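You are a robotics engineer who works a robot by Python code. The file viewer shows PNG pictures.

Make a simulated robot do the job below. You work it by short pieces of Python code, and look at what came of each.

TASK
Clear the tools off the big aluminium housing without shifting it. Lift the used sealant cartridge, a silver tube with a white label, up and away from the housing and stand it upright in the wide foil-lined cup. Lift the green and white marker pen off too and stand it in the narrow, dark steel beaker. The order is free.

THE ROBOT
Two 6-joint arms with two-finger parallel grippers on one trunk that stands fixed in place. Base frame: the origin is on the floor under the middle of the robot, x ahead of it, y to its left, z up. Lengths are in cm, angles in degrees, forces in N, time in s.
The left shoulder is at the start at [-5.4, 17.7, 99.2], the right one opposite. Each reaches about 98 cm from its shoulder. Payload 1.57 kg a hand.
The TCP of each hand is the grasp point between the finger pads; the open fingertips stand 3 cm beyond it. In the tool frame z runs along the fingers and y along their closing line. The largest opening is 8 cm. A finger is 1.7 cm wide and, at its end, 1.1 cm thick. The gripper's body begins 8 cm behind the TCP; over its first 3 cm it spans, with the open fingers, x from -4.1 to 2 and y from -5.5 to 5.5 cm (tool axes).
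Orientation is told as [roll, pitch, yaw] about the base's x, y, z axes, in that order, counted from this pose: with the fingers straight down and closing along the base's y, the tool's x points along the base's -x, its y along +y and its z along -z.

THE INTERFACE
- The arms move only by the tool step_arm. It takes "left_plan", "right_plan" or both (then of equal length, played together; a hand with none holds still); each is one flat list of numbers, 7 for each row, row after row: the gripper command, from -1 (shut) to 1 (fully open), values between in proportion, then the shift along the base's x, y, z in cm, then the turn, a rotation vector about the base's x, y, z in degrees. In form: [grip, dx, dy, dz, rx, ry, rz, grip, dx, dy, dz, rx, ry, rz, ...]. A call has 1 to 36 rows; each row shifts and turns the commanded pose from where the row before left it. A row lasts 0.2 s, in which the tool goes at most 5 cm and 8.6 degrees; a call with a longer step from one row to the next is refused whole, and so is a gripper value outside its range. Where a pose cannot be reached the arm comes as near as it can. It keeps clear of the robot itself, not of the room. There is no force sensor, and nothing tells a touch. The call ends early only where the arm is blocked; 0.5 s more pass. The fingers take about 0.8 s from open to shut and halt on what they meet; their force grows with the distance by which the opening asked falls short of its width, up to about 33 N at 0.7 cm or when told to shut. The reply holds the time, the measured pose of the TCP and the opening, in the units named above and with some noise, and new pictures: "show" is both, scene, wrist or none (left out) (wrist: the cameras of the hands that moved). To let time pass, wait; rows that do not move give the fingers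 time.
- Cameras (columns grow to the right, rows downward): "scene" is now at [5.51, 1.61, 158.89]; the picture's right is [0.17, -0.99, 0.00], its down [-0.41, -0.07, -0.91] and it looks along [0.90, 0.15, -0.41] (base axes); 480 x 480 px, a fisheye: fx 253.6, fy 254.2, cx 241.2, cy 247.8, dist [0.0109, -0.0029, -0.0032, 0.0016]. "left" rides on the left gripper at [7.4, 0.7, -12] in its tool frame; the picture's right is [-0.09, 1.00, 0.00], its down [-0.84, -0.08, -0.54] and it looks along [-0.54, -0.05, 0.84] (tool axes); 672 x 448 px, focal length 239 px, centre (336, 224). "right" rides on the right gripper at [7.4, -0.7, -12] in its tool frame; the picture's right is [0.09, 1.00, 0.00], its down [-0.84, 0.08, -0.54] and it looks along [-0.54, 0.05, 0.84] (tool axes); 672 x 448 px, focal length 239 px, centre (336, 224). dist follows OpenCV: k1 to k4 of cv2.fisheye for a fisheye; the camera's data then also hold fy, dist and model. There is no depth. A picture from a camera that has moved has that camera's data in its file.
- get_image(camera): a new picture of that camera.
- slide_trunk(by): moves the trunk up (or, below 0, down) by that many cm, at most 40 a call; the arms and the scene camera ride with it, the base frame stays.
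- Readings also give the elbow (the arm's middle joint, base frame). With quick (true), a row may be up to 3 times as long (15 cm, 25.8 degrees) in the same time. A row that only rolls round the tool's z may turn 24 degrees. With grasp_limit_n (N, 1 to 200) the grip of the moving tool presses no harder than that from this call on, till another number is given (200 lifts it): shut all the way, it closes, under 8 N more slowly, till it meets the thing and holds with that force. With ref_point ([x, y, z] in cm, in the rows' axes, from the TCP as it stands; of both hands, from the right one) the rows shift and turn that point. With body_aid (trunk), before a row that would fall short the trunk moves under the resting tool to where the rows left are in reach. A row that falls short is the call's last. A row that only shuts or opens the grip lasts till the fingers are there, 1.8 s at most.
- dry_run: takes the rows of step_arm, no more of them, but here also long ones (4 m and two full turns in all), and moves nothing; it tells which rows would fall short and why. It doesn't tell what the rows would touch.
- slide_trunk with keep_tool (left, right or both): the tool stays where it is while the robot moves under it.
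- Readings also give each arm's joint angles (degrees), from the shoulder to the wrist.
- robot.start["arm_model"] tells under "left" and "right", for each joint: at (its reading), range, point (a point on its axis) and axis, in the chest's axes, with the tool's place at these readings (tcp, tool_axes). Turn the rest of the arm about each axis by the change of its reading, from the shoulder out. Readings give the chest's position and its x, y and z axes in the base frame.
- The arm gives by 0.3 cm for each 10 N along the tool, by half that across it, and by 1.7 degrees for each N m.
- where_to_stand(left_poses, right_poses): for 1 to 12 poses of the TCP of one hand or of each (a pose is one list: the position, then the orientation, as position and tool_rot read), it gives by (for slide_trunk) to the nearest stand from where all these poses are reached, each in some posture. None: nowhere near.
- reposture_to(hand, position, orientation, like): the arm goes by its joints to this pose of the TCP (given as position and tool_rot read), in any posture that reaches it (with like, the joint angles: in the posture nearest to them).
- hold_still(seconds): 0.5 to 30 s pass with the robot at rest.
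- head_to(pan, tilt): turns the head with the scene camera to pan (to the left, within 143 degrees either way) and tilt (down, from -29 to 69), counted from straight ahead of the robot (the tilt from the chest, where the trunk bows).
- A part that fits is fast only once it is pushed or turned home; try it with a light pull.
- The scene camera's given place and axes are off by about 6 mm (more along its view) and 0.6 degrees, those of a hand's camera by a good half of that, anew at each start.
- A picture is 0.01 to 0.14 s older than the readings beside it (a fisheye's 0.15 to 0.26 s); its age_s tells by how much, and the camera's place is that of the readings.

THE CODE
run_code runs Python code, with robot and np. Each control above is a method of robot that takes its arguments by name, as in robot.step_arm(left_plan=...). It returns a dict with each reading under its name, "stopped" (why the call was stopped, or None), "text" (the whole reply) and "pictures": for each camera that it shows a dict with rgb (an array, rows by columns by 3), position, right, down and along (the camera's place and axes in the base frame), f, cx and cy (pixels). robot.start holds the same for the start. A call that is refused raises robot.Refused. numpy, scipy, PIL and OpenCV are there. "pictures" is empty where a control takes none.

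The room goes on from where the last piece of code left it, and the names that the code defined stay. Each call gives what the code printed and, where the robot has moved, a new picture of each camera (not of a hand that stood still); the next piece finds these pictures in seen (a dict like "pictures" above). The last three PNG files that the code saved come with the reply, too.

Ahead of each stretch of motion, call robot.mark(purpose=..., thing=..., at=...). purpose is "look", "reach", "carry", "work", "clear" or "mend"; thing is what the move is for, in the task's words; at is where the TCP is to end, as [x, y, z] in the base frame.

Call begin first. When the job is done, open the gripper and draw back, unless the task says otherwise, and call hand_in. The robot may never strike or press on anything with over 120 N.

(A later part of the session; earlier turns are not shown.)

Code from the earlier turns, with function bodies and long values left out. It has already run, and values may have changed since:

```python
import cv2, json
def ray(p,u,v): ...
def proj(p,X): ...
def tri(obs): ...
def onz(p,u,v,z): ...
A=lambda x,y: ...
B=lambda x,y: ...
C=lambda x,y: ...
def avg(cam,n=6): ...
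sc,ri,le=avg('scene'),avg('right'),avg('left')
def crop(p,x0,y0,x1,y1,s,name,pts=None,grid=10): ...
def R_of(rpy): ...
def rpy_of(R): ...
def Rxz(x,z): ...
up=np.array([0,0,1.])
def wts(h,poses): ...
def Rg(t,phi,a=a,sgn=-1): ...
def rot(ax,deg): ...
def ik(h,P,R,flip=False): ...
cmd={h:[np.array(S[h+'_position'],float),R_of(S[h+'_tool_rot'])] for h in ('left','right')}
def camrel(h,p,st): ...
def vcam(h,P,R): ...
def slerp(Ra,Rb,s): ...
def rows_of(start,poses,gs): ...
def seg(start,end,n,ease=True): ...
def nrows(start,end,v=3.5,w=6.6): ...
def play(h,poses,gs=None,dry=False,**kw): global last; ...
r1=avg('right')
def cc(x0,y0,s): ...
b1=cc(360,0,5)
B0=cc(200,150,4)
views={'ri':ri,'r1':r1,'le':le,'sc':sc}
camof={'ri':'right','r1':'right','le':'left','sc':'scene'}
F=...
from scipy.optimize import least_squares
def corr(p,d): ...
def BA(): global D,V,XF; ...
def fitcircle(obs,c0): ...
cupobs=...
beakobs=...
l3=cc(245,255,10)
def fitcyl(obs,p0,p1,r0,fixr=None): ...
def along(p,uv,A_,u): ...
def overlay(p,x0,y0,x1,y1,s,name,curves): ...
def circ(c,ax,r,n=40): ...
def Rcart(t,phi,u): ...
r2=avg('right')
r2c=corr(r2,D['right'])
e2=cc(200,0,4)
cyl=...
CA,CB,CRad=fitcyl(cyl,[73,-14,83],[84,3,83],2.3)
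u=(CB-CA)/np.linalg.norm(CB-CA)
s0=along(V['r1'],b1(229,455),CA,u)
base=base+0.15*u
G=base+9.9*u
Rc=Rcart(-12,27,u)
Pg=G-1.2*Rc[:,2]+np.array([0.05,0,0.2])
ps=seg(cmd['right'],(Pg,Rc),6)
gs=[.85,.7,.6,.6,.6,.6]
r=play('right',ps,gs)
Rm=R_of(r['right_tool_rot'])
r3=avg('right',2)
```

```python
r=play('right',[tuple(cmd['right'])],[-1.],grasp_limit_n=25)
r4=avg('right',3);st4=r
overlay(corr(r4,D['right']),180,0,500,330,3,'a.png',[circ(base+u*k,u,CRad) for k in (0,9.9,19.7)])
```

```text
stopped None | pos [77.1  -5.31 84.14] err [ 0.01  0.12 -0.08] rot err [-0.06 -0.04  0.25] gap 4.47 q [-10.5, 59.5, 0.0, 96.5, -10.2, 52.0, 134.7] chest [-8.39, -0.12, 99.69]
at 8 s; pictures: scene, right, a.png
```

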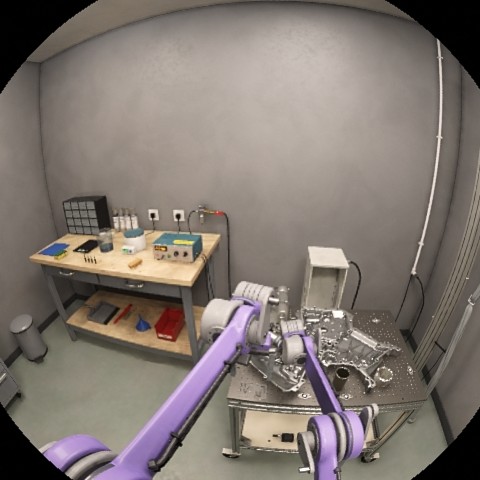

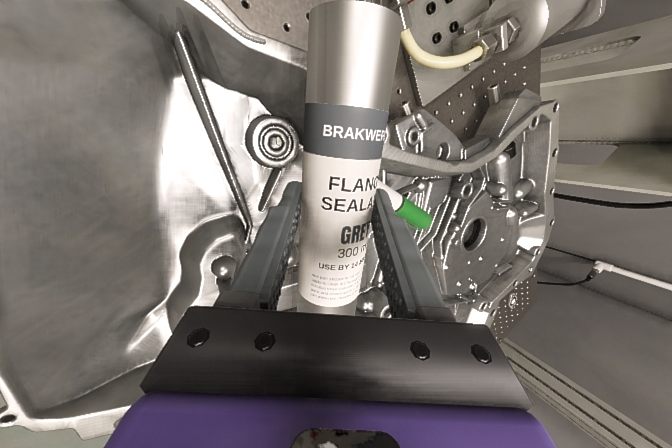

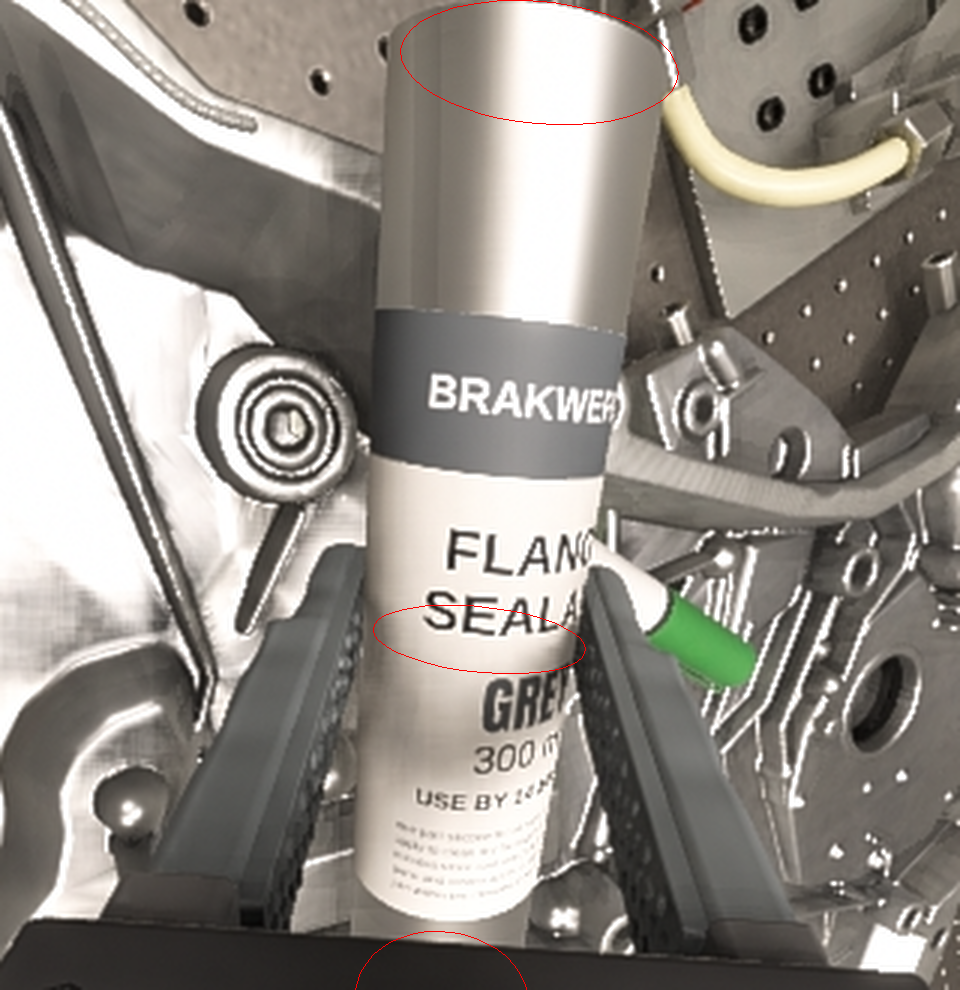

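```python
Rm=R_of(st4['right_tool_rot']);Pm=np.array(st4['right_position'])
g_t=Rm.T@(G-Pm);u_t=Rm.T@u;print(g_t,u_t)
g_t[1]=0;u_t[1]=0;u_t/=np.linalg.norm(u_t);base_t=g_t-9.9*u_t
CUP=np.array([65.87,-44.8,81.1]);TZ=76.0
def Rup(psi,u_t):
    h=np.array([np.cos(np.radians(psi)),np.sin(np.radians(psi)),0])
    w_t=np.array([0,0,1.])-u_t*u_t[2];w_t/=np.linalg.norm(w_t)
    return np.c_[up,h,np.cross(up,h)]@np.c_[u_t,w_t,np.cross(u_t,w_t)].T
Rp=Rup(10,u_t);Ph=np.array([CUP[0],CUP[1],CUP[2]+2.5])-Rp@base_t
def bez(C,s):
    C=[np.array(c,float) for c in C]
    while len(C)>1: C=[(1-s)*x+s*y for x,y in zip(C[:-1],C[1:])]
    return C[0]
sm=lambda s:(lambda x:3*x*x-2*x**3)(min(1,max(0,s)))
lin=lambda s:min(1,max(0,s))
P_,R_=cmd['right'];N=28;ps=[]
for i in range(1,N+1):
    s=i/N;e=.35*s+.65*sm(s)
    P=bez([P_,P_+[-1,0,9],P_+[-5,-2,20],Ph+[0,3,12],Ph+[0,0,7],Ph],e)
    k=(s-.17)/.72;R=slerp(R_,Rp,.5*lin(k)+.5*sm(k));ps.append((P,R))
    b=P+R@base_t;ax=R@u_t;low=b[2]-2.3*np.sqrt(max(0,1-ax[2]**2))
    print(i,P,'base',b,'low %.1f'%low,ik('right',P,R))
rows=np.array(rows_of(cmd['right'],ps,[-1]*N)).reshape(-1,7);print(np.linalg.norm(rows[:,1:4],axis=1).max(),np.linalg.norm(rows[:,4:],axis=1).max())
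print(play('right',ps+seg(ps[-1],(Ph-[0,0,7.6],Rp),3),dry=True))
```

```text
[-0.15 -0.04  1.27] [0.98 0.   0.21]
1 [77.01 -5.43 84.9 ] base [ 72.21 -13.89  83.22] low 80.9 (array([-10.5,  59.1,  95.6, -10.2,  52.1, 134.9]), np.float64(62.7))
2 [76.89 -5.46 85.79] base [ 72.09 -13.92  84.11] low 81.8 (array([-10.5,  58.2,  94.9, -10.2,  52.1, 134.9]), np.float64(62.7))
3 [76.7  -5.55 86.89] base [ 71.9  -14.01  85.21] low 82.9 (array([-10.5,  57. ,  94. , -10.2,  52.1, 134.9]), np.float64(62.6))
4 [76.44 -5.74 88.17] base [ 71.64 -14.2   86.49] low 84.2 (array([-10.4,  55.5,  93.2, -10.1,  52.1, 134.8]), np.float64(62.5))
5 [76.1  -6.11 89.6 ] base [ 71.3  -14.55  87.83] low 85.5 (array([-10.1,  53.4,  92.7,  -9.6,  51.6, 134.6]), np.float64(62.2))
6 [75.65 -6.72 91.14] base [ 70.85 -15.05  88.94] low 86.7 (array([ -9.3,  49.8,  93.9,  -7.8,  49.5, 134.3]), np.float64(61.2))
7 [75.11 -7.65 92.74] base [ 70.31 -15.83  90.02] low 87.8 (array([ -8.2,  46. ,  95.3,  -5.3,  46.9, 133.5]), np.float64(60.0))
8 [74.46 -8.96 94.35] base [ 69.69 -16.94  91.05] low 88.8 (array([ -6.7,  42. ,  96.9,  -1.8,  44. , 132. ]), np.float64(58.6))
9 [ 73.71 -10.69  95.92] base [ 69.02 -18.42  91.97] low 89.8 (array([ -4.6,  38.1,  98.6,   2.9,  40.9, 129.4]), np.float64(57.0))
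10 [ 72.87 -12.86  97.38] base [ 68.3  -20.28  92.75] low 90.6 (array([ -2. ,  34.4, 100.5,   9.3,  37.9, 125.3]), np.float64(55.3))
11 [ 71.97 -15.44  98.69] base [ 67.57 -22.49  93.36] low 91.3 (array([  1.1,  31.1, 102.5,  17.5,  35.3, 119.6]), np.float64(53.6))
12 [ 71.02 -18.38  99.81] base [ 66.86 -24.98  93.77] low 91.8 (array([  4.7,  28.6, 104.7,  27.6,  33.5, 112.1]), np.float64(52.0))
13 [ 70.07 -21.57 100.68] base [ 66.19 -27.69  93.98] low 92.1 (array([  8.7,  26.8, 107. ,  39. ,  32.9, 103.6]), np.float64(50.5))
14 [ 69.13 -24.91 101.3 ] base [ 65.61 -30.48  93.96] low 92.3 (array([ 12.9,  26. , 109.5,  50.8,  33.6,  95.1]), np.float64(49.3))
15 [ 68.25 -28.26 101.66] base [ 65.12 -33.25  93.74] low 92.2 (array([ 17. ,  26.2, 112.2,  61.7,  35.2,  87.8]), np.float64(48.3))
16 [ 67.44 -31.49 101.74] base [ 64.76 -35.86  93.32] low 91.9 (array([ 20.8,  27.4, 115. ,  71.2,  37.5,  82.1]), np.float64(47.7))
17 [ 66.73 -34.47 101.58] base [ 64.52 -38.22  92.72] low 91.5 (array([ 24.1,  29.3, 117.9,  79.4,  39.9,  78.1]), np.float64(47.3))
18 [ 66.13 -37.12 101.19] base [ 64.42 -40.23  91.98] low 90.9 (array([ 26.9,  31.9, 120.8,  86.5,  42. ,  75.4]), np.float64(47.1))
19 [ 65.64 -39.37 100.6 ] base [ 64.45 -41.86  91.13] low 90.3 (array([ 29. ,  34.7, 123.7,  92.8,  43.7,  73.5]), np.float64(47.1))
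20 [ 65.27 -41.18  99.86] base [ 64.58 -43.09  90.21] low 89.5 (array([ 30.5,  37.8, 126.4,  98.4,  45. ,  72.2]), np.float64(47.3))
21 [ 65.01 -42.56  99.01] base [ 64.79 -43.92  89.24] low 88.7 (array([ 31.5,  40.8, 129. , 103.4,  45.7,  71.2]), np.float64(47.5))
22 [ 64.83 -43.56  98.09] base [ 65.07 -44.42  88.27] low 87.9 (array([ 32. ,  43.8, 131.3, 108.1,  46.1,  70.3]), np.float64(47.7))
23 [ 64.72 -44.23  97.15] base [ 65.36 -44.65  87.31] low 87.1 (array([ 32.1,  46.5, 133.5, 112.2,  46.2,  69.4]), np.float64(47.9))
24 [ 64.65 -44.64  96.22] base [ 65.65 -44.69  86.4 ] low 86.3 (array([ 32. ,  49. , 135.3, 115.8,  46.1,  68.5]), np.float64(48.2))
25 [ 64.63 -44.87  95.35] base [ 65.88 -44.65  85.56] low 85.6 (array([ 31.9,  51.1, 136.8, 118.6,  46. ,  67.8]), np.float64(48.4))
26 [ 64.61 -44.98  94.57] base [ 65.87 -44.75  84.78] low 84.8 (array([ 31.9,  52.2, 137.5, 118.5,  46. ,  67.8]), np.float64(48.6))
27 [ 64.61 -45.01  93.9 ] base [ 65.87 -44.79  84.12] low 84.1 (array([ 31.9,  53.1, 138.1, 118.5,  46. ,  67.8]), np.float64(48.7))
28 [ 64.61 -45.02  93.38] base [ 65.87 -44.8   83.6 ] low 83.6 (array([ 31.8,  53.8, 138.5, 118.6,  46. ,  67.8]), np.float64(48.8))
3.5211935138459522 5.488947919038188
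every row is in reach
at 8 s; pictures: scene
```

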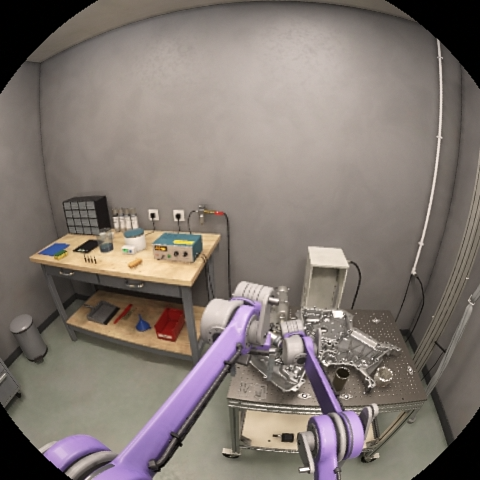

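```python
robot.mark(purpose='carry',thing='sealant cartridge',at=[float(x) for x in Ph-[0,0,7.5]])
r=play('right',ps);st5=r
r5=avg('right',3);s5=avg('scene');l5=avg('left')
Rm=R_of(r['right_tool_rot']);Pm=np.array(r['right_position'])
b=Pm+Rm@base_t;ax=Rm@u_t;print(b,ax)
cur=[circ(b+ax*k,ax,2.28) for k in (0,9.9,19.7)]+[circ(CUP,up,3.36)]
overlay(corr(r5,D['right']),180,0,500,330,3,'a.png',cur)
overlay(corr(l5,D['left']),0,190,200,340,6,'b.png',cur)
overlay(corr(s5,D['scene']),340,300,440,410,10,'c.png',cur)
```

```text
stopped None | pos [ 64.63 -45.21  93.34] err [ 0.02 -0.19 -0.04] rot err [-0.18  0.16  0.18] gap 4.47 q [32.0, 53.7, 0.0, 138.3, 118.2, 46.2, 68.0] chest [-8.37, -0.14, 99.7]
[ 65.86 -45.01  83.55] [0. 0. 1.]
at 14 s; pictures: scene, right, a.png, b.png, c.png
```

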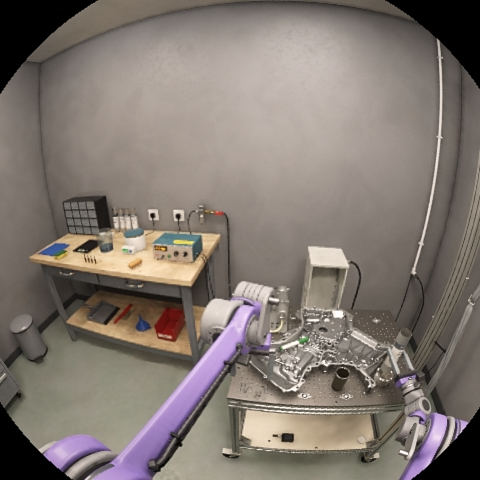

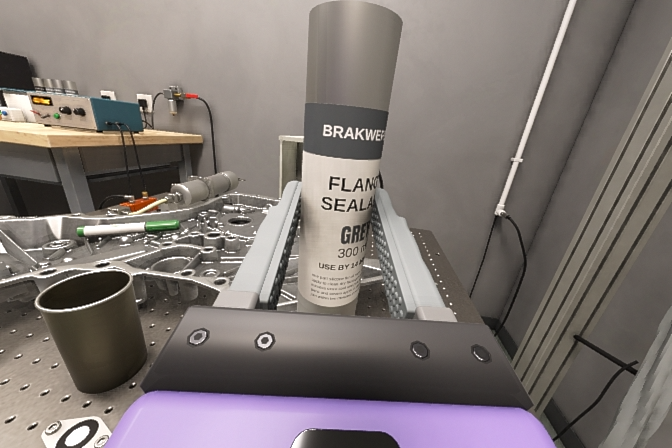

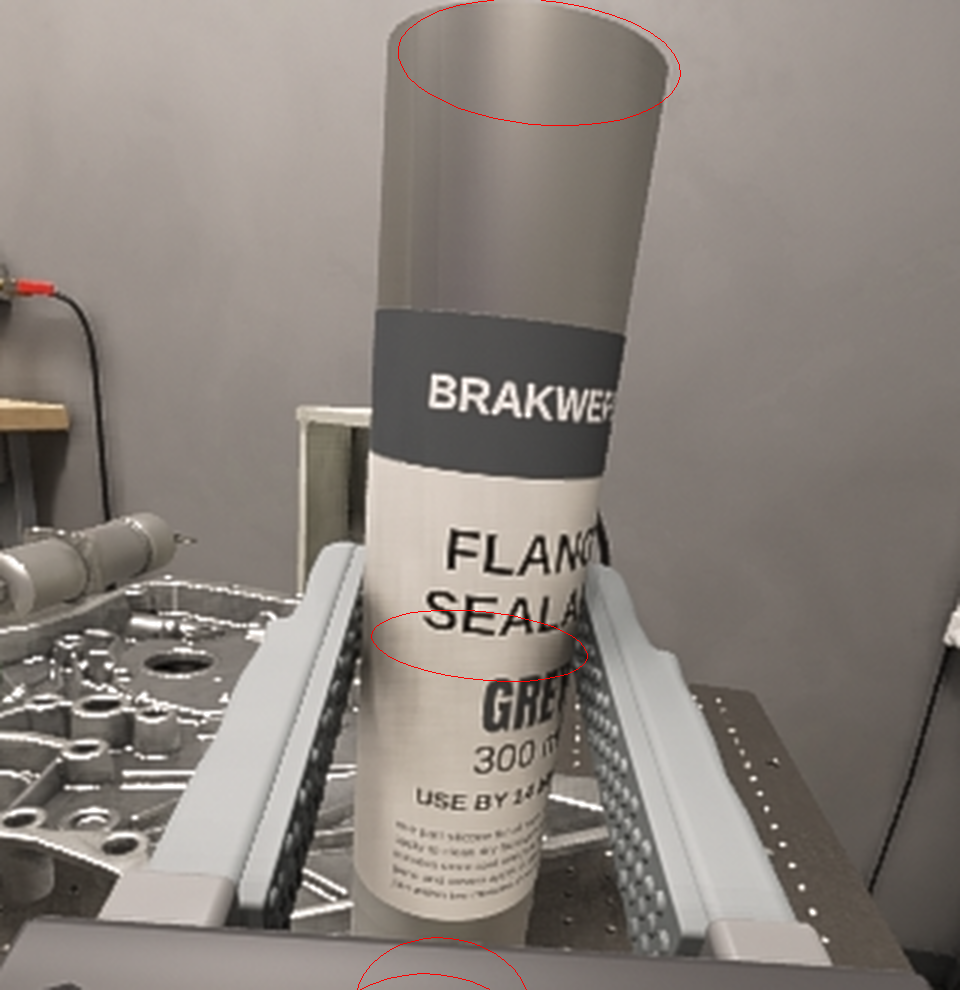

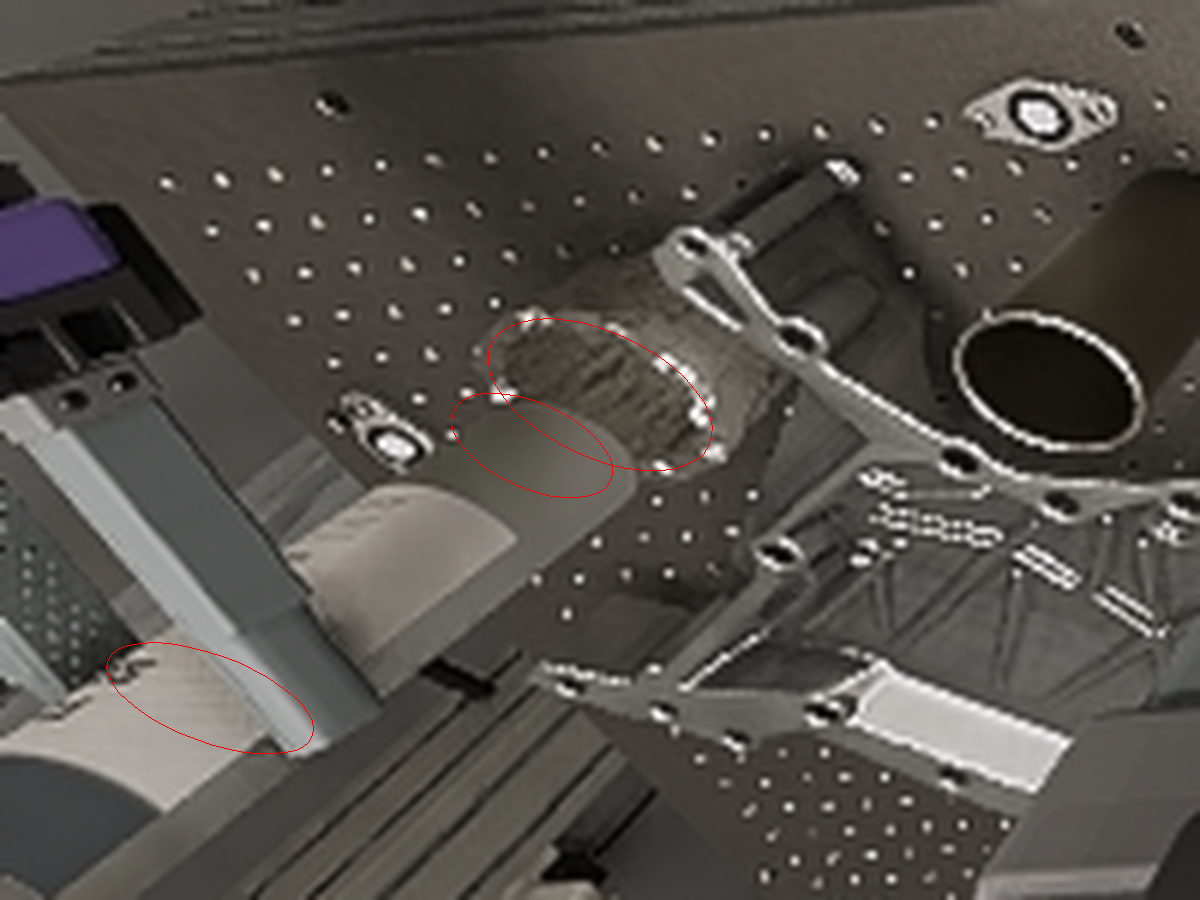

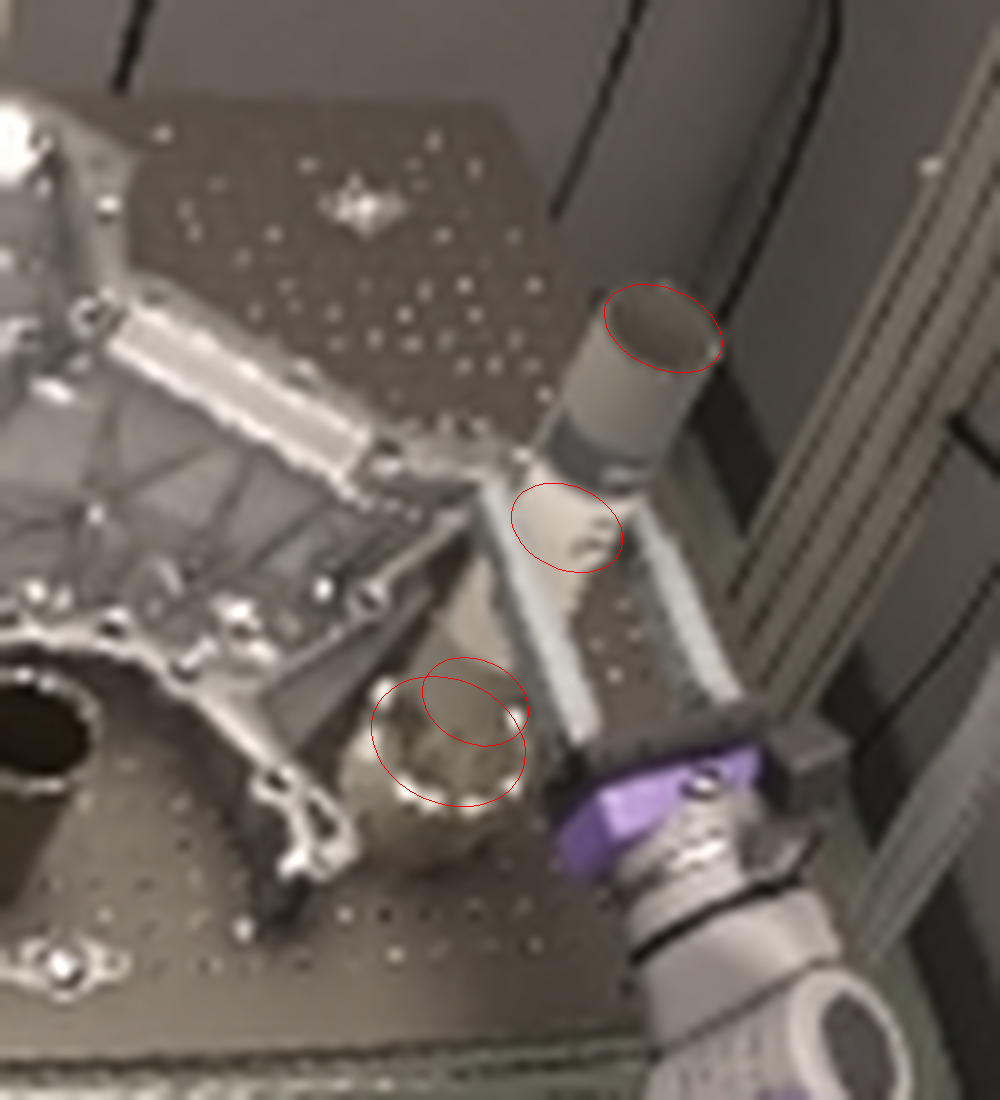

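```python
def enh(p,lo,hi):
    q=dict(p);q['rgb']=np.clip((p['rgb'].astype(float)-lo)*255/(hi-lo),0,255).astype(np.uint8);return q
crop(enh(l5,40,170),0,225,135,345,9,'a.png')
crop(enh(s5,40,200),365,320,425,395,14,'b.png')
crop(r5,20,195,290,448,4.5,'c.png')
print(l5['position'],le['position'],s5['position'])
```

```text
[ 38.67   6.4  118.29] [ 38.65   6.42 118.29] [  5.54   1.59 158.89]
at 14 s; pictures: a.png, b.png, c.png
```

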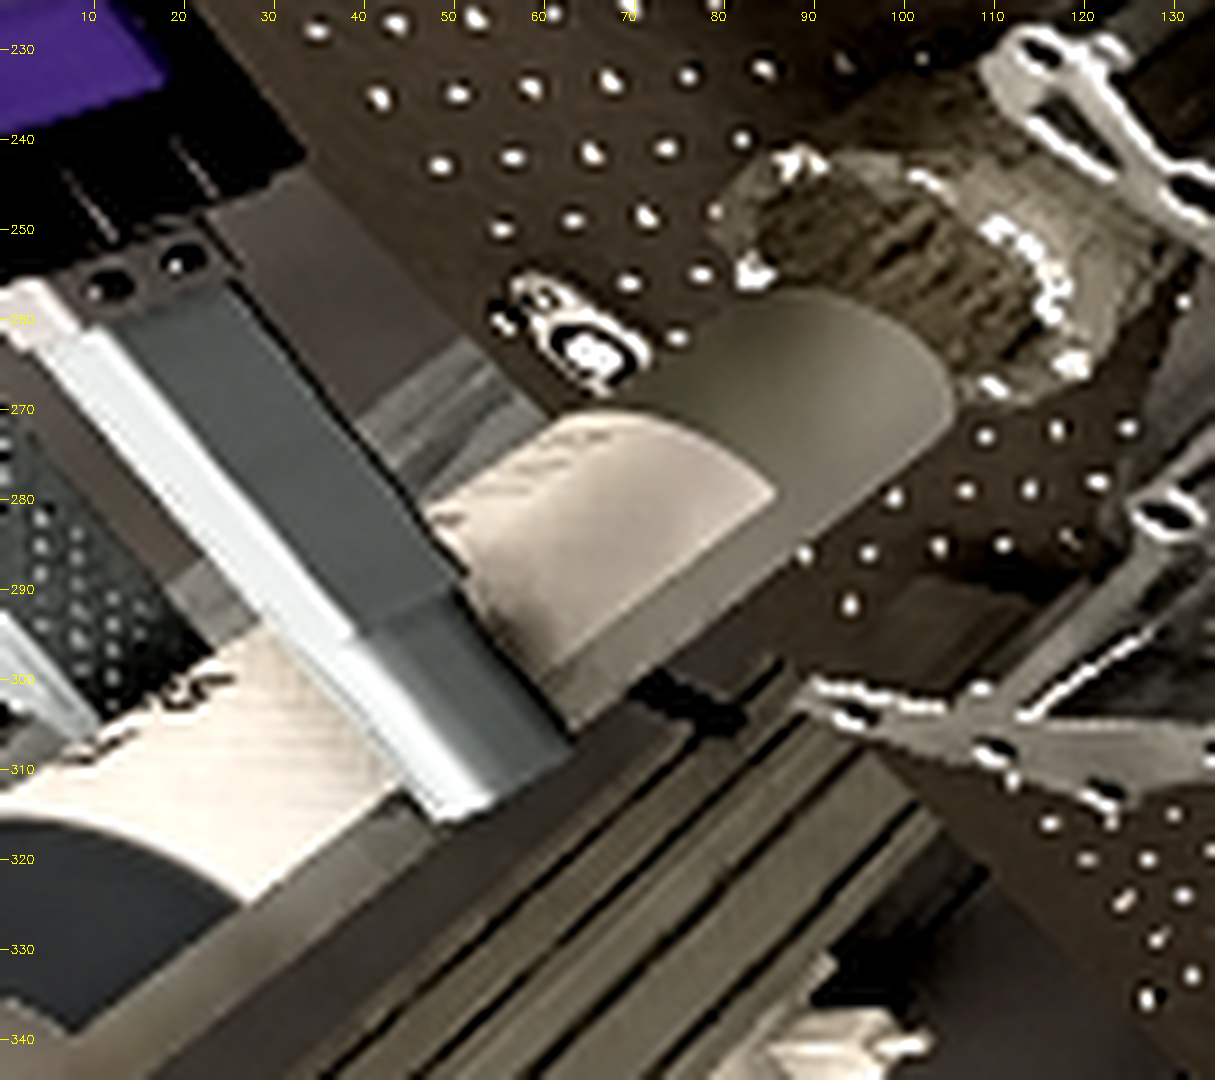

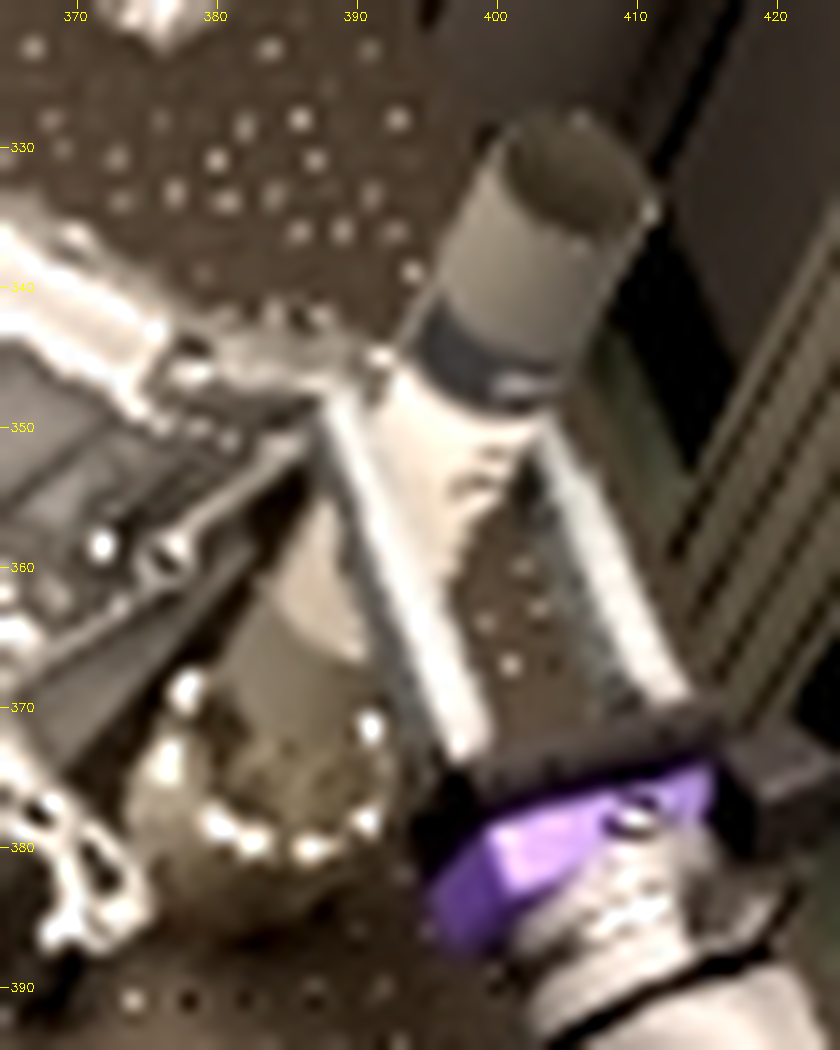

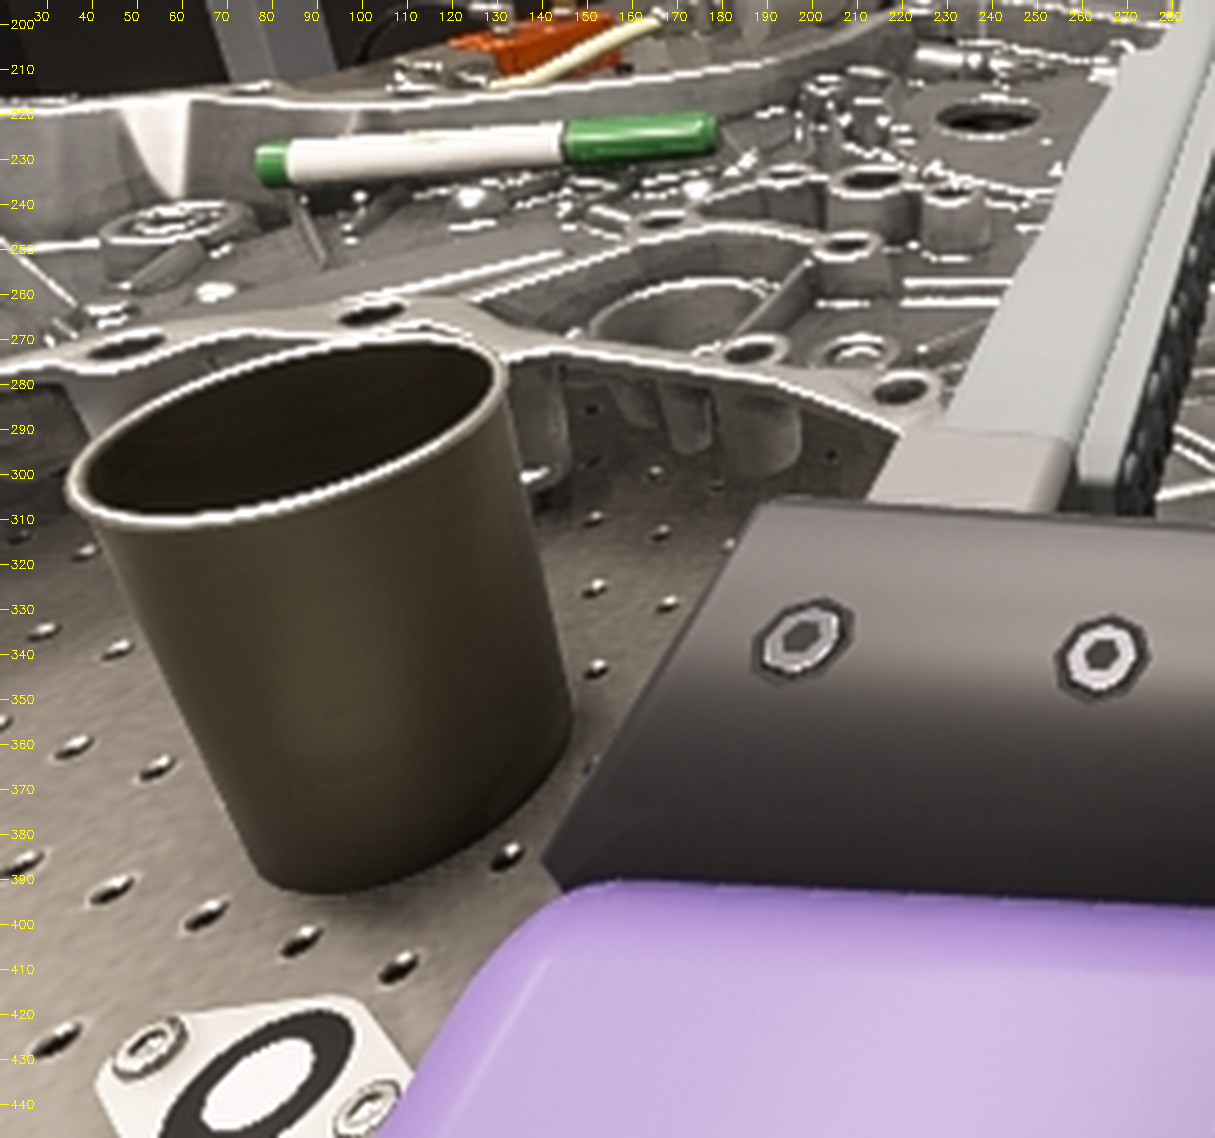

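```python
e5=cc(20,195,4.5);f5=cc(0,225,9);g5=cc(365,320,14)
views['r5']=r5;camof['r5']='right'
for k,p in {'flm':(258,1082),'h9':(128,347),'h8':(372,314),'h4':(750,351),'h3':(902,390),'g1':(845,245),'g2':(661,221),'g3':(873,179),'big':(988,118)}.items(): F[k]['r5']=e5(*p)
BA()
print('cup',fitcircle(cupobs,[66,-44,82,3]))
beakobs['r5']=[e5(*p) for p in ((73,490),(120,425),(270,362),(420,341),(497,375),(440,438),(300,497),(160,520))]
print('beaker',fitcircle(beakobs,[64,-26,85,2.4]))
print('beaker base',[np.round(np.hypot(*(onz(V['r5'],*e5(*p),z)[:2]-[64.05,-25.9])),2) for z in (75.7,76,76.3) for p in ((300,892),(400,880),(500,820),(565,745))])
L5=corr(l5,D['left']);S5=corr(s5,D['scene'])
h3=cc(180,0,3)
obsL=(L5,[f5(*p) for p in ((560,420),(430,500),(250,635),(30,770),(900,478),(800,553),(640,672),(400,870),(200,1025))])
obsR=(V['r5'],[h3(*p) for p in ((387,50),(375,310),(369,455),(357,800),(353,920),(668,80),(626,335),(604,475),(545,850),(527,925))])
obsS=(S5,[g5(*p) for p in ((495,145),(400,330),(265,580),(215,670),(650,220),(555,400),(460,555))])
for ob in ([obsL,obsR],[obsL,obsR,obsS]):
    A_,B_,rr=fitcyl(ob,b,b+ax*19.7,2.28);uu=(B_-A_)/np.linalg.norm(B_-A_);print(A_,B_,rr,uu)
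# base height from its arc in the left view
pts=[f5(*p) for p in ((780,292),(850,298),(910,330),(948,385),(945,435))]
o=least_squares(lambda z:[np.hypot(*(onz(L5,*p,z[0])[:2]-A_[:2]))-rr for p in pts],[83.5],diff_step=1e-3);print(o.x,o.fun)
crop(r1,385,65,435,115,16,'a.png')
```

```text
cost 26.479587376584725 238
{'right': array([ 0.04,  0.06, -0.19, -0.2 , -0.18, -0.11]), 'left': array([-0.22,  0.12, -0.29,  0.  , -0.16, -0.07]), 'scene': array([ 0.14,  0.21,  0.09, -0.27,  0.15,  0.04])}
{'ri': array([ 0.  ,  0.  , -0.  , -0.01,  0.  , -0.  ]), 'r1': array([ 0.  ,  0.01, -0.01, -0.01,  0.  ,  0.02]), 'le': array([-0.01,  0.01, -0.01,  0.  , -0.01, -0.  ]), 'sc': array([ 0.,  0.,  0., -0.,  0.,  0.]), 'r2': array([ 0.01, -0.03,  0.04,  0.01,  0.  , -0.02]), 'r5': array([-0.02,  0.01, -0.02, -0.  , -0.02, -0.  ])}
flm [ 58.94 -28.91  76.56] {'ri': [0.2, -0.1], 'r1': [0.1, -0.1], 'le': [-0.3, -0.0], 'sc': [-0.1, -0.0], 'r5': [0.1, 0.0]}
fll [ 58.99 -12.92  76.56] {'ri': [0.1, -0.1], 'r1': [-0.0, 0.1], 'le': [-0.0, 0.1], 'sc': [-0.1, -0.3]}
flr [ 70.84 -60.94  76.57] {'ri': [0.0, 0.2], 'r1': [-0.6, 0.5], 'le': [0.3, -0.2], 'sc': [-0.0, -0.3]}
h1 [ 64.11 -36.88  81.19] {'ri': [-0.1, 0.1], 'r1': [-0.0, -0.3], 'le': [-0.2, 0.2], 'sc': [-0.1, 0.2]}
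h2 [ 69.74 -34.17  81.25] {'ri': [-0.2, 0.1], 'r1': [-0.0, -0.1], 'le': [0.1, 0.0], 'sc': [-0.1, 0.3]}
h3 [ 72.09 -31.57  81.2 ] {'ri': [-0.0, 0.3], 'r1': [-0.1, 0.1], 'le': [0.1, 0.1], 'sc': [0.3, 0.0], 'r5': [-0.1, 0.1]}
h4 [ 72.47 -27.07  81.23] {'ri': [0.3, 0.1], 'r1': [-0.3, 0.4], 'le': [0.2, 0.1], 'sc': [-0.2, -0.0], 'r5': [-0.0, 0.1]}
h5 [ 73.6  -43.14  81.19] {'ri': [0.0, -0.0], 'r1': [0.1, 0.0], 'le': [-0.1, -0.0], 'sc': [-0.1, -0.0]}
h6 [ 82.57 -46.39  80.92] {'ri': [-0.1, -0.2], 'r1': [0.3, -0.2], 'le': [-0.1, -0.0]}
h7 [ 60.17 -38.12  81.2 ] {'ri': [0.0, 0.1], 'r1': [0.1, -0.0], 'le': [-0.1, -0.1]}
h8 [ 71.19 -17.34  81.24] {'ri': [0.5, -0.2], 'r1': [-0.2, -0.1], 'sc': [0.2, -0.0], 'r2': [0.4, -0.1], 'r5': [-0.0, 0.1]}
h9 [ 68.5  -13.89  81.23] {'r1': [-0.2, -0.1], 'sc': [-0.0, -0.0], 'r2': [0.3, -0.1], 'r5': [-0.1, 0.0]}
big [ 92.93 -21.96  79.76] {'ri': [0.1, 0.3], 'r1': [-0.3, -0.6], 'sc': [0.1, 0.2], 'r2': [0.1, 0.0], 'r5': [0.2, -0.2]}
g1 [ 78.29 -25.6   81.24] {'ri': [-0.0, -0.1], 'r1': [-0.2, 0.0], 'r2': [0.0, -0.1], 'r5': [-0.0, -0.2]}
g2 [ 77.83 -19.64  81.25] {'ri': [-0.0, -0.1], 'r1': [-0.5, -0.2], 'r2': [0.4, -0.1], 'r5': [-0.1, -0.1]}
g3 [ 82.88 -23.37  81.15] {'ri': [-0.1, -0.3], 'r1': [0.5, 0.2], 'r5': [-0.1, 0.1]}
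g4 [ 82.72 -20.46  80.79] {'ri': [-0.0, -0.2], 'r1': [0.1, 0.1]}
g5 [ 83.18 -26.48  80.99] {'ri': [0.0, 0.0], 'r1': [-0.0, -0.0]}
boss [77.56 -0.87 78.09] {'r1': [-0.1, -0.2], 'le': [0.2, -0.1], 'r2': [0.2, 0.1]}
h10 [ 62.53 -11.5   81.23] {'r1': [0.2, -0.1], 'ri': [-0.3, -0.2], 'sc': [0.2, 0.1]}
dome [73.3  -8.58 78.78] {'r2': [-0.4, -0.0], 'r1': [0.2, 0.4]}
pen_tip [ 86.18 -14.47  80.55] {'r2': [-0.5, 0.0], 'r1': [0.5, 0.4], 'le': [-0.0, -0.4], 'ri': [-0.0, 1.0]}
pen_mid [ 83.65 -10.46  80.64] {'r2': [-0.9, 0.0], 'r1': [0.5, 0.2], 'le': [-0.0, 0.1], 'ri': [-0.4, 0.1]}
cup (array([ 65.78, -44.73,  81.37,   3.36]), np.float64(0.1086347650798244))
beaker (array([ 63.99, -25.92,  84.91,   2.59]), np.float64(0.05250994850959276))
beaker base [np.float64(2.28), np.float64(2.1), np.float64(1.94), np.float64(2.17), np.float64(2.4), np.float64(2.39), np.float64(2.22), np.float64(2.28), np.float64(2.56), np.float64(2.66), np.float64(2.51), np.float64(2.41)]
res px [ 0.1  0.4 -0.4  0.2  0.4  0.2 -0.3  0.1 -0.1 -0.5  0.1  0.3  0.1 -0.1 -0.2 -0.2  0.2  1.5 -0.6]
[ 66.55 -44.71  83.55] [ 65.59 -44.88 103.25] 2.2863170348768143 [-0.05 -0.01  1.  ]
res px [ 0.1  0.5 -0.2  0.4  0.4  0.1 -0.4 -0.1 -0.4 -0.4  0.1  0.3  0.  -0.2 -0.1 -0.1  0.2  1.4 -0.7  0.3  0.3  0.2  0.1 -0.5 -0.2 -0.5]
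[ 66.55 -44.71  83.55] [ 65.67 -44.87 103.25] 2.294409533560747 [-0.04 -0.01  1.  ]
[83.48] [-0.06  0.12  0.06 -0.2   0.  ]
at 14 s; pictures: a.png
```

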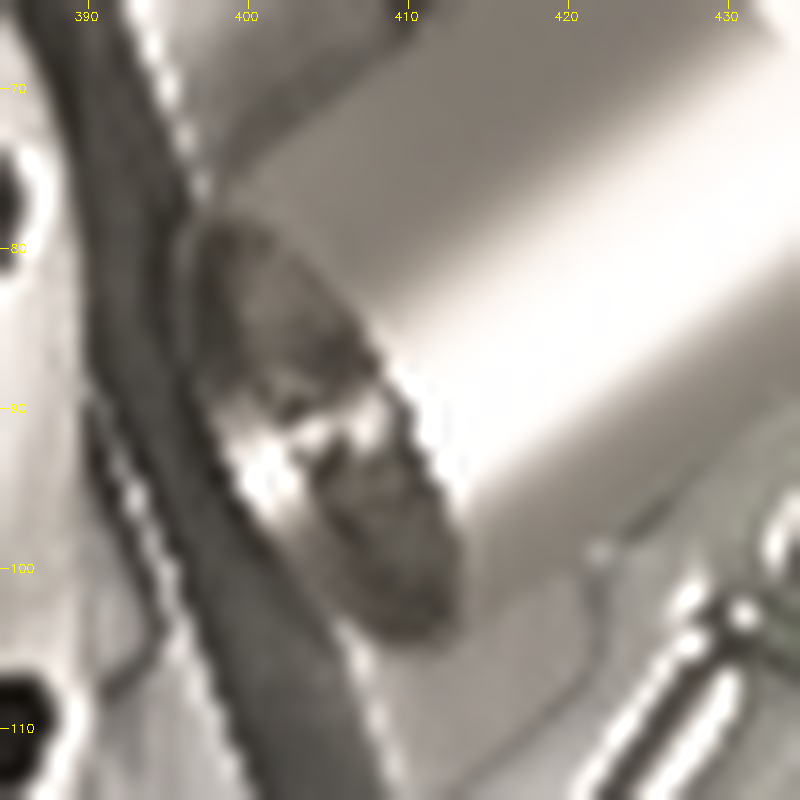

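```python
def intool(p,st,h='right'):
    R=R_of(st[h+'_tool_rot']);P=np.array(st[h+'_position']);q=dict(p)
    q['position']=R.T@(p['position']-P)
    for k in ('right','down','along'): q[k]=R.T@p[k]
    return q
w=[(intool(V['r1'],st4),cyl[0][1]),(intool(V['le'],st4),cyl[1][1]),(intool(V['r2'],st4),cyl[2][1])]
hd=[(intool(o[0],st5),o[1]) for o in (obsL,obsR,obsS)]
for nm,ob in (('lying',w),('lying+hand',w+[hd[1]]),('held',hd),('hand only',[hd[1]]),('all',w+hd)):
    A_,B_,rr=fitcyl(ob,base_t,base_t+u_t*19.7,2.28,fixr=2.29 if nm=='hand only' else None);print(nm,A_,B_,round(rr,2),np.degrees(np.arcsin((B_-A_)/np.linalg.norm(B_-A_))),(A_+B_)/2)
print(base_t,np.degrees(np.arcsin(u_t)))
```

```text
res px [ 0.  -1.4 -0.3 -0.9 -0.7  0.4  0.4  0.6 -0.2 -0.4  0.1 -0.3 -0.4 -0.4 -0.3 -0.9 -0.3 -0.2 -0.2 -2.5 -0.   0.5  0.3  0.3  0.2 -0.1  0.2  0.4  0.2 -0.1]
lying [-9.8  -0.01 -0.97] [9.46 0.07 3.16] 2.27 [77.9   0.24 12.1 ] [-0.17  0.03  1.09]
res px [-0.2 -1.7 -0.7 -1.4  0.   1.2  1.1  1.4  0.6  0.5 -0.  -0.4 -0.5 -0.4 -0.3 -0.3  0.1  0.2  0.1 -2.2 -1.3 -0.7 -0.8 -0.5 -0.5  1.5  1.8  2.   1.7  1.4  1.1
  1.5  1.6  1.   0.7 -0.8 -1.2 -1.1 -1.  -3.3]
lying+hand [-9.8  -0.1  -0.96] [ 9.53 -0.07  2.85] 2.22 [78.85  0.09 11.15] [-0.14 -0.09  0.95]
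res px [ 0.1  0.5 -0.2  0.4  0.4  0.1 -0.4 -0.1 -0.4 -0.4  0.1  0.3  0.  -0.2 -0.1 -0.1  0.2  1.4 -0.7  0.3  0.3  0.2  0.1 -0.5 -0.2 -0.5]
held [-9.99 -0.17 -0.08] [ 9.47 -0.13  3.11] 2.29 [80.69  0.14  9.31] [-0.26 -0.15  1.51]
res px [-0.4  0.2  0.3  0.  -0.2 -0.1 -0.1  0.2  1.2 -0.9]
hand only [-9.97 -0.17 -0.16] [ 9.48 -0.13  3.1 ] 2.29 [80.46  0.13  9.53] [-0.25 -0.15  1.47]
res px [-0.2 -1.7 -0.8 -1.5 -0.2  0.9  0.8  1.   0.2  0.1 -1.3 -1.6 -1.5 -1.3 -1.1  0.4  0.6  0.6  0.5 -2.2 -1.6 -0.8 -0.9 -0.4 -0.2  0.8  1.2  1.4  1.4  1.2 -0.1
  0.3 -0.3  0.3  0.6  0.2 -0.3 -0.1 -0.3  0.8  1.4  1.7  1.6  1.5 -1.4 -1.5 -1.3 -0.5 -2.6  0.3  0.4  0.4  0.4 -0.6 -0.4 -0.7]
all [-9.98 -0.05 -0.1 ] [ 9.47 -0.04  3.14] 2.3 [80.54  0.03  9.46] [-0.26 -0.05  1.52]
[-9.84  0.   -0.8 ] [77.91  0.   12.09]
at 14 s; pictures: none, as the robot has not moved
```

```python
u_t=np.array([np.cos(np.radians(9.4)),0,np.sin(np.radians(9.4))]);base_t=np.array([-10.02,-0.1,-0.1])
CUP=np.array([65.8,-44.73,81.35]);TZ=76.3
Rp=Rup(10,u_t)
Pz=lambda z:np.array([CUP[0],CUP[1]+.05,z])-Rp@base_t
P_,R_=cmd['right']
ps=[((P_+Pz(83.6))/2-[0,0,.3],slerp(R_,Rp,.5))]+[(Pz(z),Rp) for z in (82.7,81.9,80.9,79.8,78.8,78.0,77.4,77.0,76.8)]
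print(play('right',ps,dry=True),ik('right',*ps[-1]))
robot.mark(purpose='carry',thing='sealant cartridge',at=[float(x) for x in Pz(76.5)])
r=play('right',ps);st6=r
r6=avg('right',3);s6=avg('scene');l6=avg('left')
def shift(p,q,box=(315,100,375,300)):
    x0,y0,x1,y1=box;f=lambda im:cv2.cvtColor(im[y0:y1,x0:x1],cv2.COLOR_RGB2GRAY).astype(np.float32)
    W=np.eye(2,3,dtype=np.float32);cc_,W=cv2.findTransformECC(f(p['rgb']),f(q['rgb']),W,cv2.MOTION_TRANSLATION);return round(cc_,3),W[:,2]
print('in-hand shift px',shift(r5,r6))
Rm=R_of(r['right_tool_rot']);Pm=np.array(r['right_position']);b=Pm+Rm@base_t;ax=Rm@u_t;print(b,ax)
cur=[circ(b+ax*k,ax,2.29) for k in (0,4.5,19.7)]+[circ(CUP,up,3.36)]
overlay(enh(corr(l6,D['left']),30,200),0,200,160,340,7,'b.png',cur)
overlay(corr(s6,D['scene']),350,320,430,410,10,'c.png',cur)
```

```text
every row is in reach (array([ 31.7,  61.6, 143.6, 115.1,  44.9,  70.2]), np.float64(49.8))
stopped None | pos [ 64.11 -45.07  86.69] err [-0.19 -0.02 -0.01] rot err [-0.1  -0.02 -0.01] gap 4.47 q [32.0, 61.6, 0.0, 143.5, 115.0, 45.3, 70.3] chest [-8.39, -0.12, 99.7]
in-hand shift px (0.943, array([-0.12, -0.02], dtype=float32))
[ 65.61 -44.72  76.79] [-0.  0.  1.]
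at 16 s; pictures: scene, right, b.png, c.png
```

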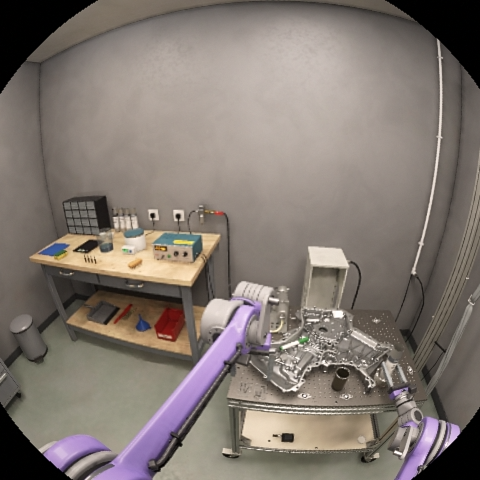

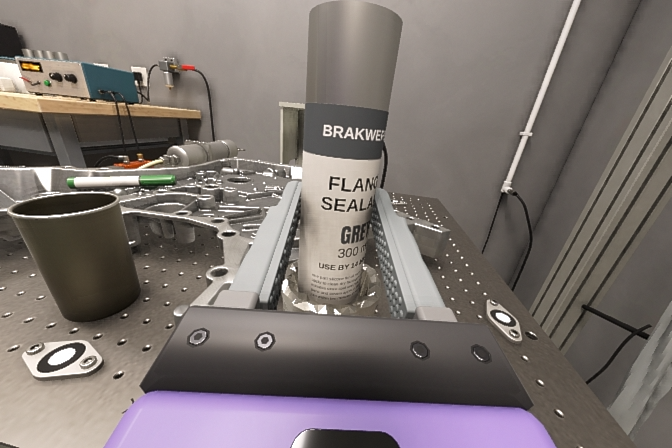

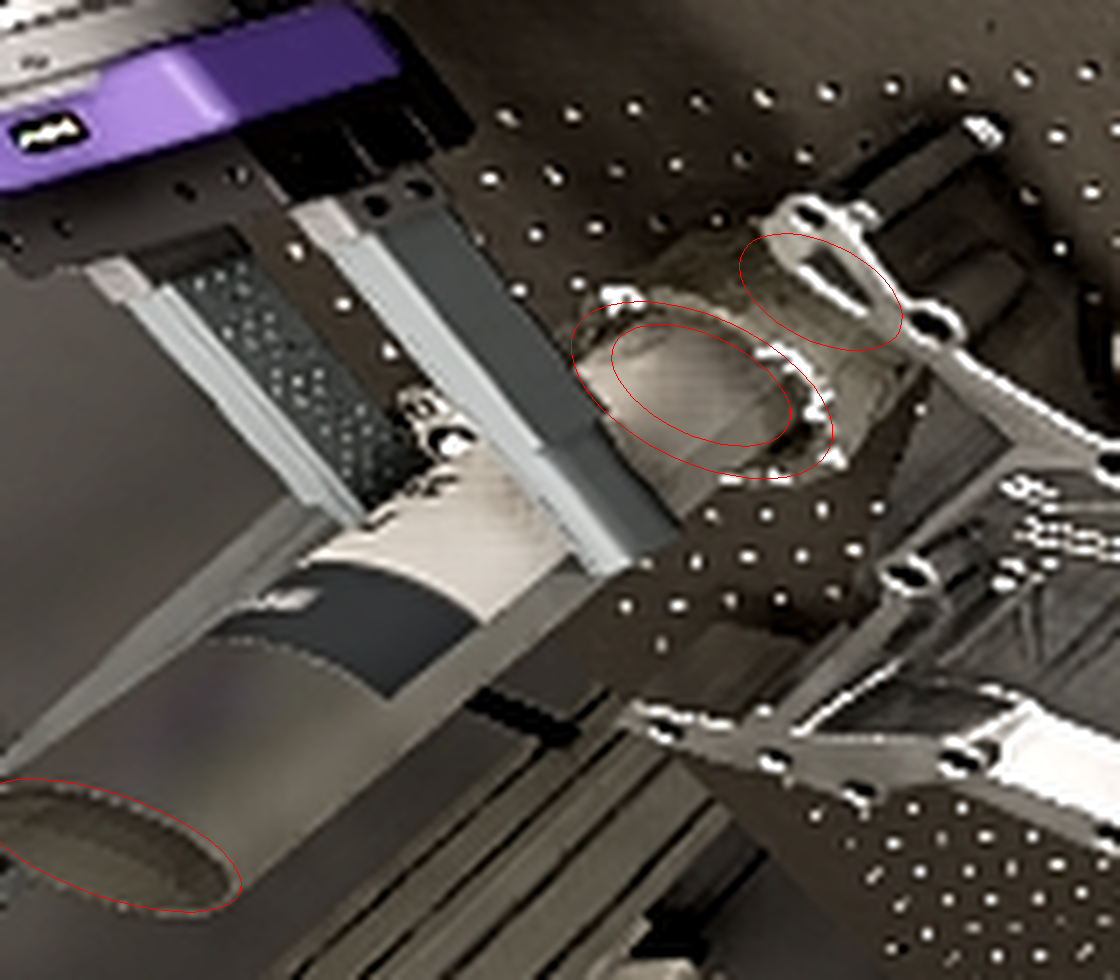

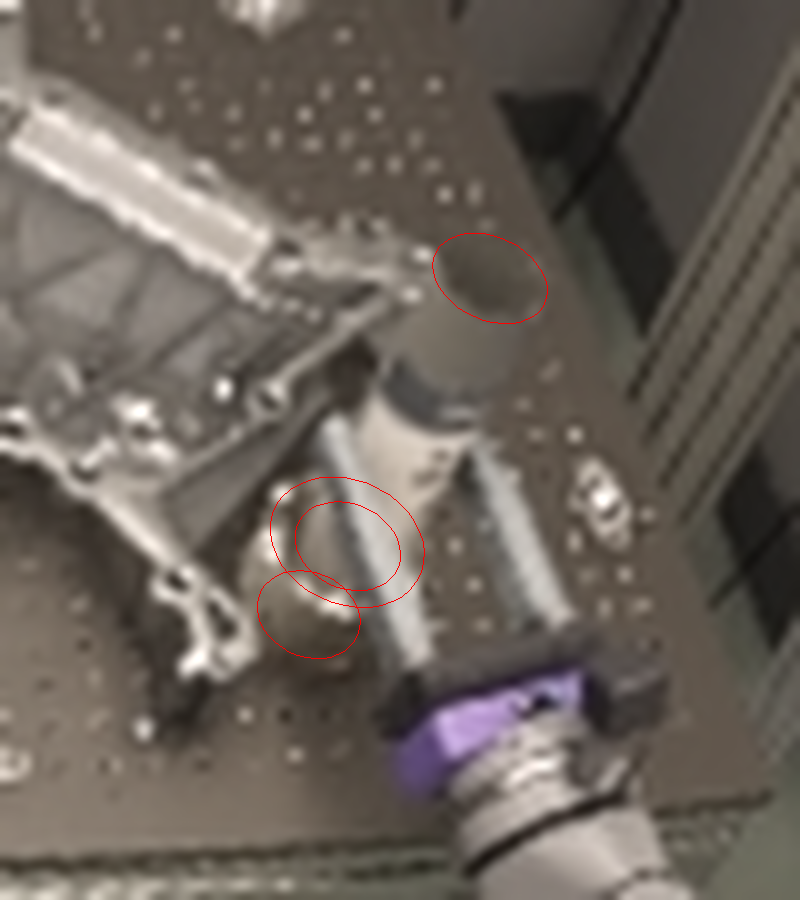

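```python
r=play('right',[(Pz(76.55)+[.05,0,0],Rp),(Pz(76.3)+[.1,0,0],Rp)])
r7=avg('right',3);print('in-hand shift px',shift(r6,r7),'background',shift(r6,r7,(20,200,150,380)))
print([robot.get_image(camera='right').get('right_position') for i in range(3)])
```

```text
stopped None | pos [ 64.09 -45.04  86.65] err [-0.31  0.01  0.45] rot err [-0.1  -0.42  0.19] gap 4.47 q [32.0, 62.2, 0.0, 143.6, 115.5, 45.5, 69.9] chest [-8.48, 0.02, 99.72]
in-hand shift px (0.993, array([-0.07, -0.38], dtype=float32)) background (0.992, array([-0.73, -0.33], dtype=float32))
[None, None, None]
at 17 s; pictures: scene
```

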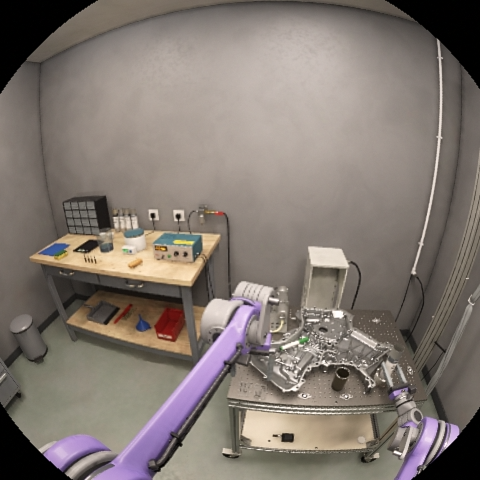

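```python
Pr=Pz(76.72)+[-.1,0,0]
hd_=np.array([np.cos(np.radians(10)),np.sin(np.radians(10)),0])
Pout=Pr-10*hd_+[0,0,4]
ps=[(Pr,Rp),(Pr,Rp),(Pr,Rp),(Pr,Rp),(Pr,Rp)]+[(Pr-d*hd_+[0,0,z],Rp) for d,z in ((.8,.1),(2.4,.4),(4.6,1.1),(6.9,2.2),(8.8,3.3),(10,4))]
gs=[-1,.2,.5,.9,1]+[1]*6
print(play('right',ps,gs,dry=True))
robot.mark(purpose='clear',thing='sealant cartridge',at=[float(x) for x in Pout])
r=play('right',ps,gs);st8=r
r8=avg('right',4);s8=avg('scene');l8=avg('left')
crop(l8,255,255,345,325,12,'a.png');crop(s8,270,325,320,365,20,'b.png');crop(r8,60,170,260,260,6,'c.png')
```

```text
every row is in reach
stopped None | pos [ 54.36 -46.75  90.79] err [0.01 0.03 0.17] rot err [-0.13 -0.02 -0.01] gap 7.99 q [39.6, 51.3, 0.0, 152.3, 112.4, 52.0, 74.2] chest [-8.35, -0.01, 99.66]
at 20 s; pictures: scene, right, a.png, b.png, c.png
```

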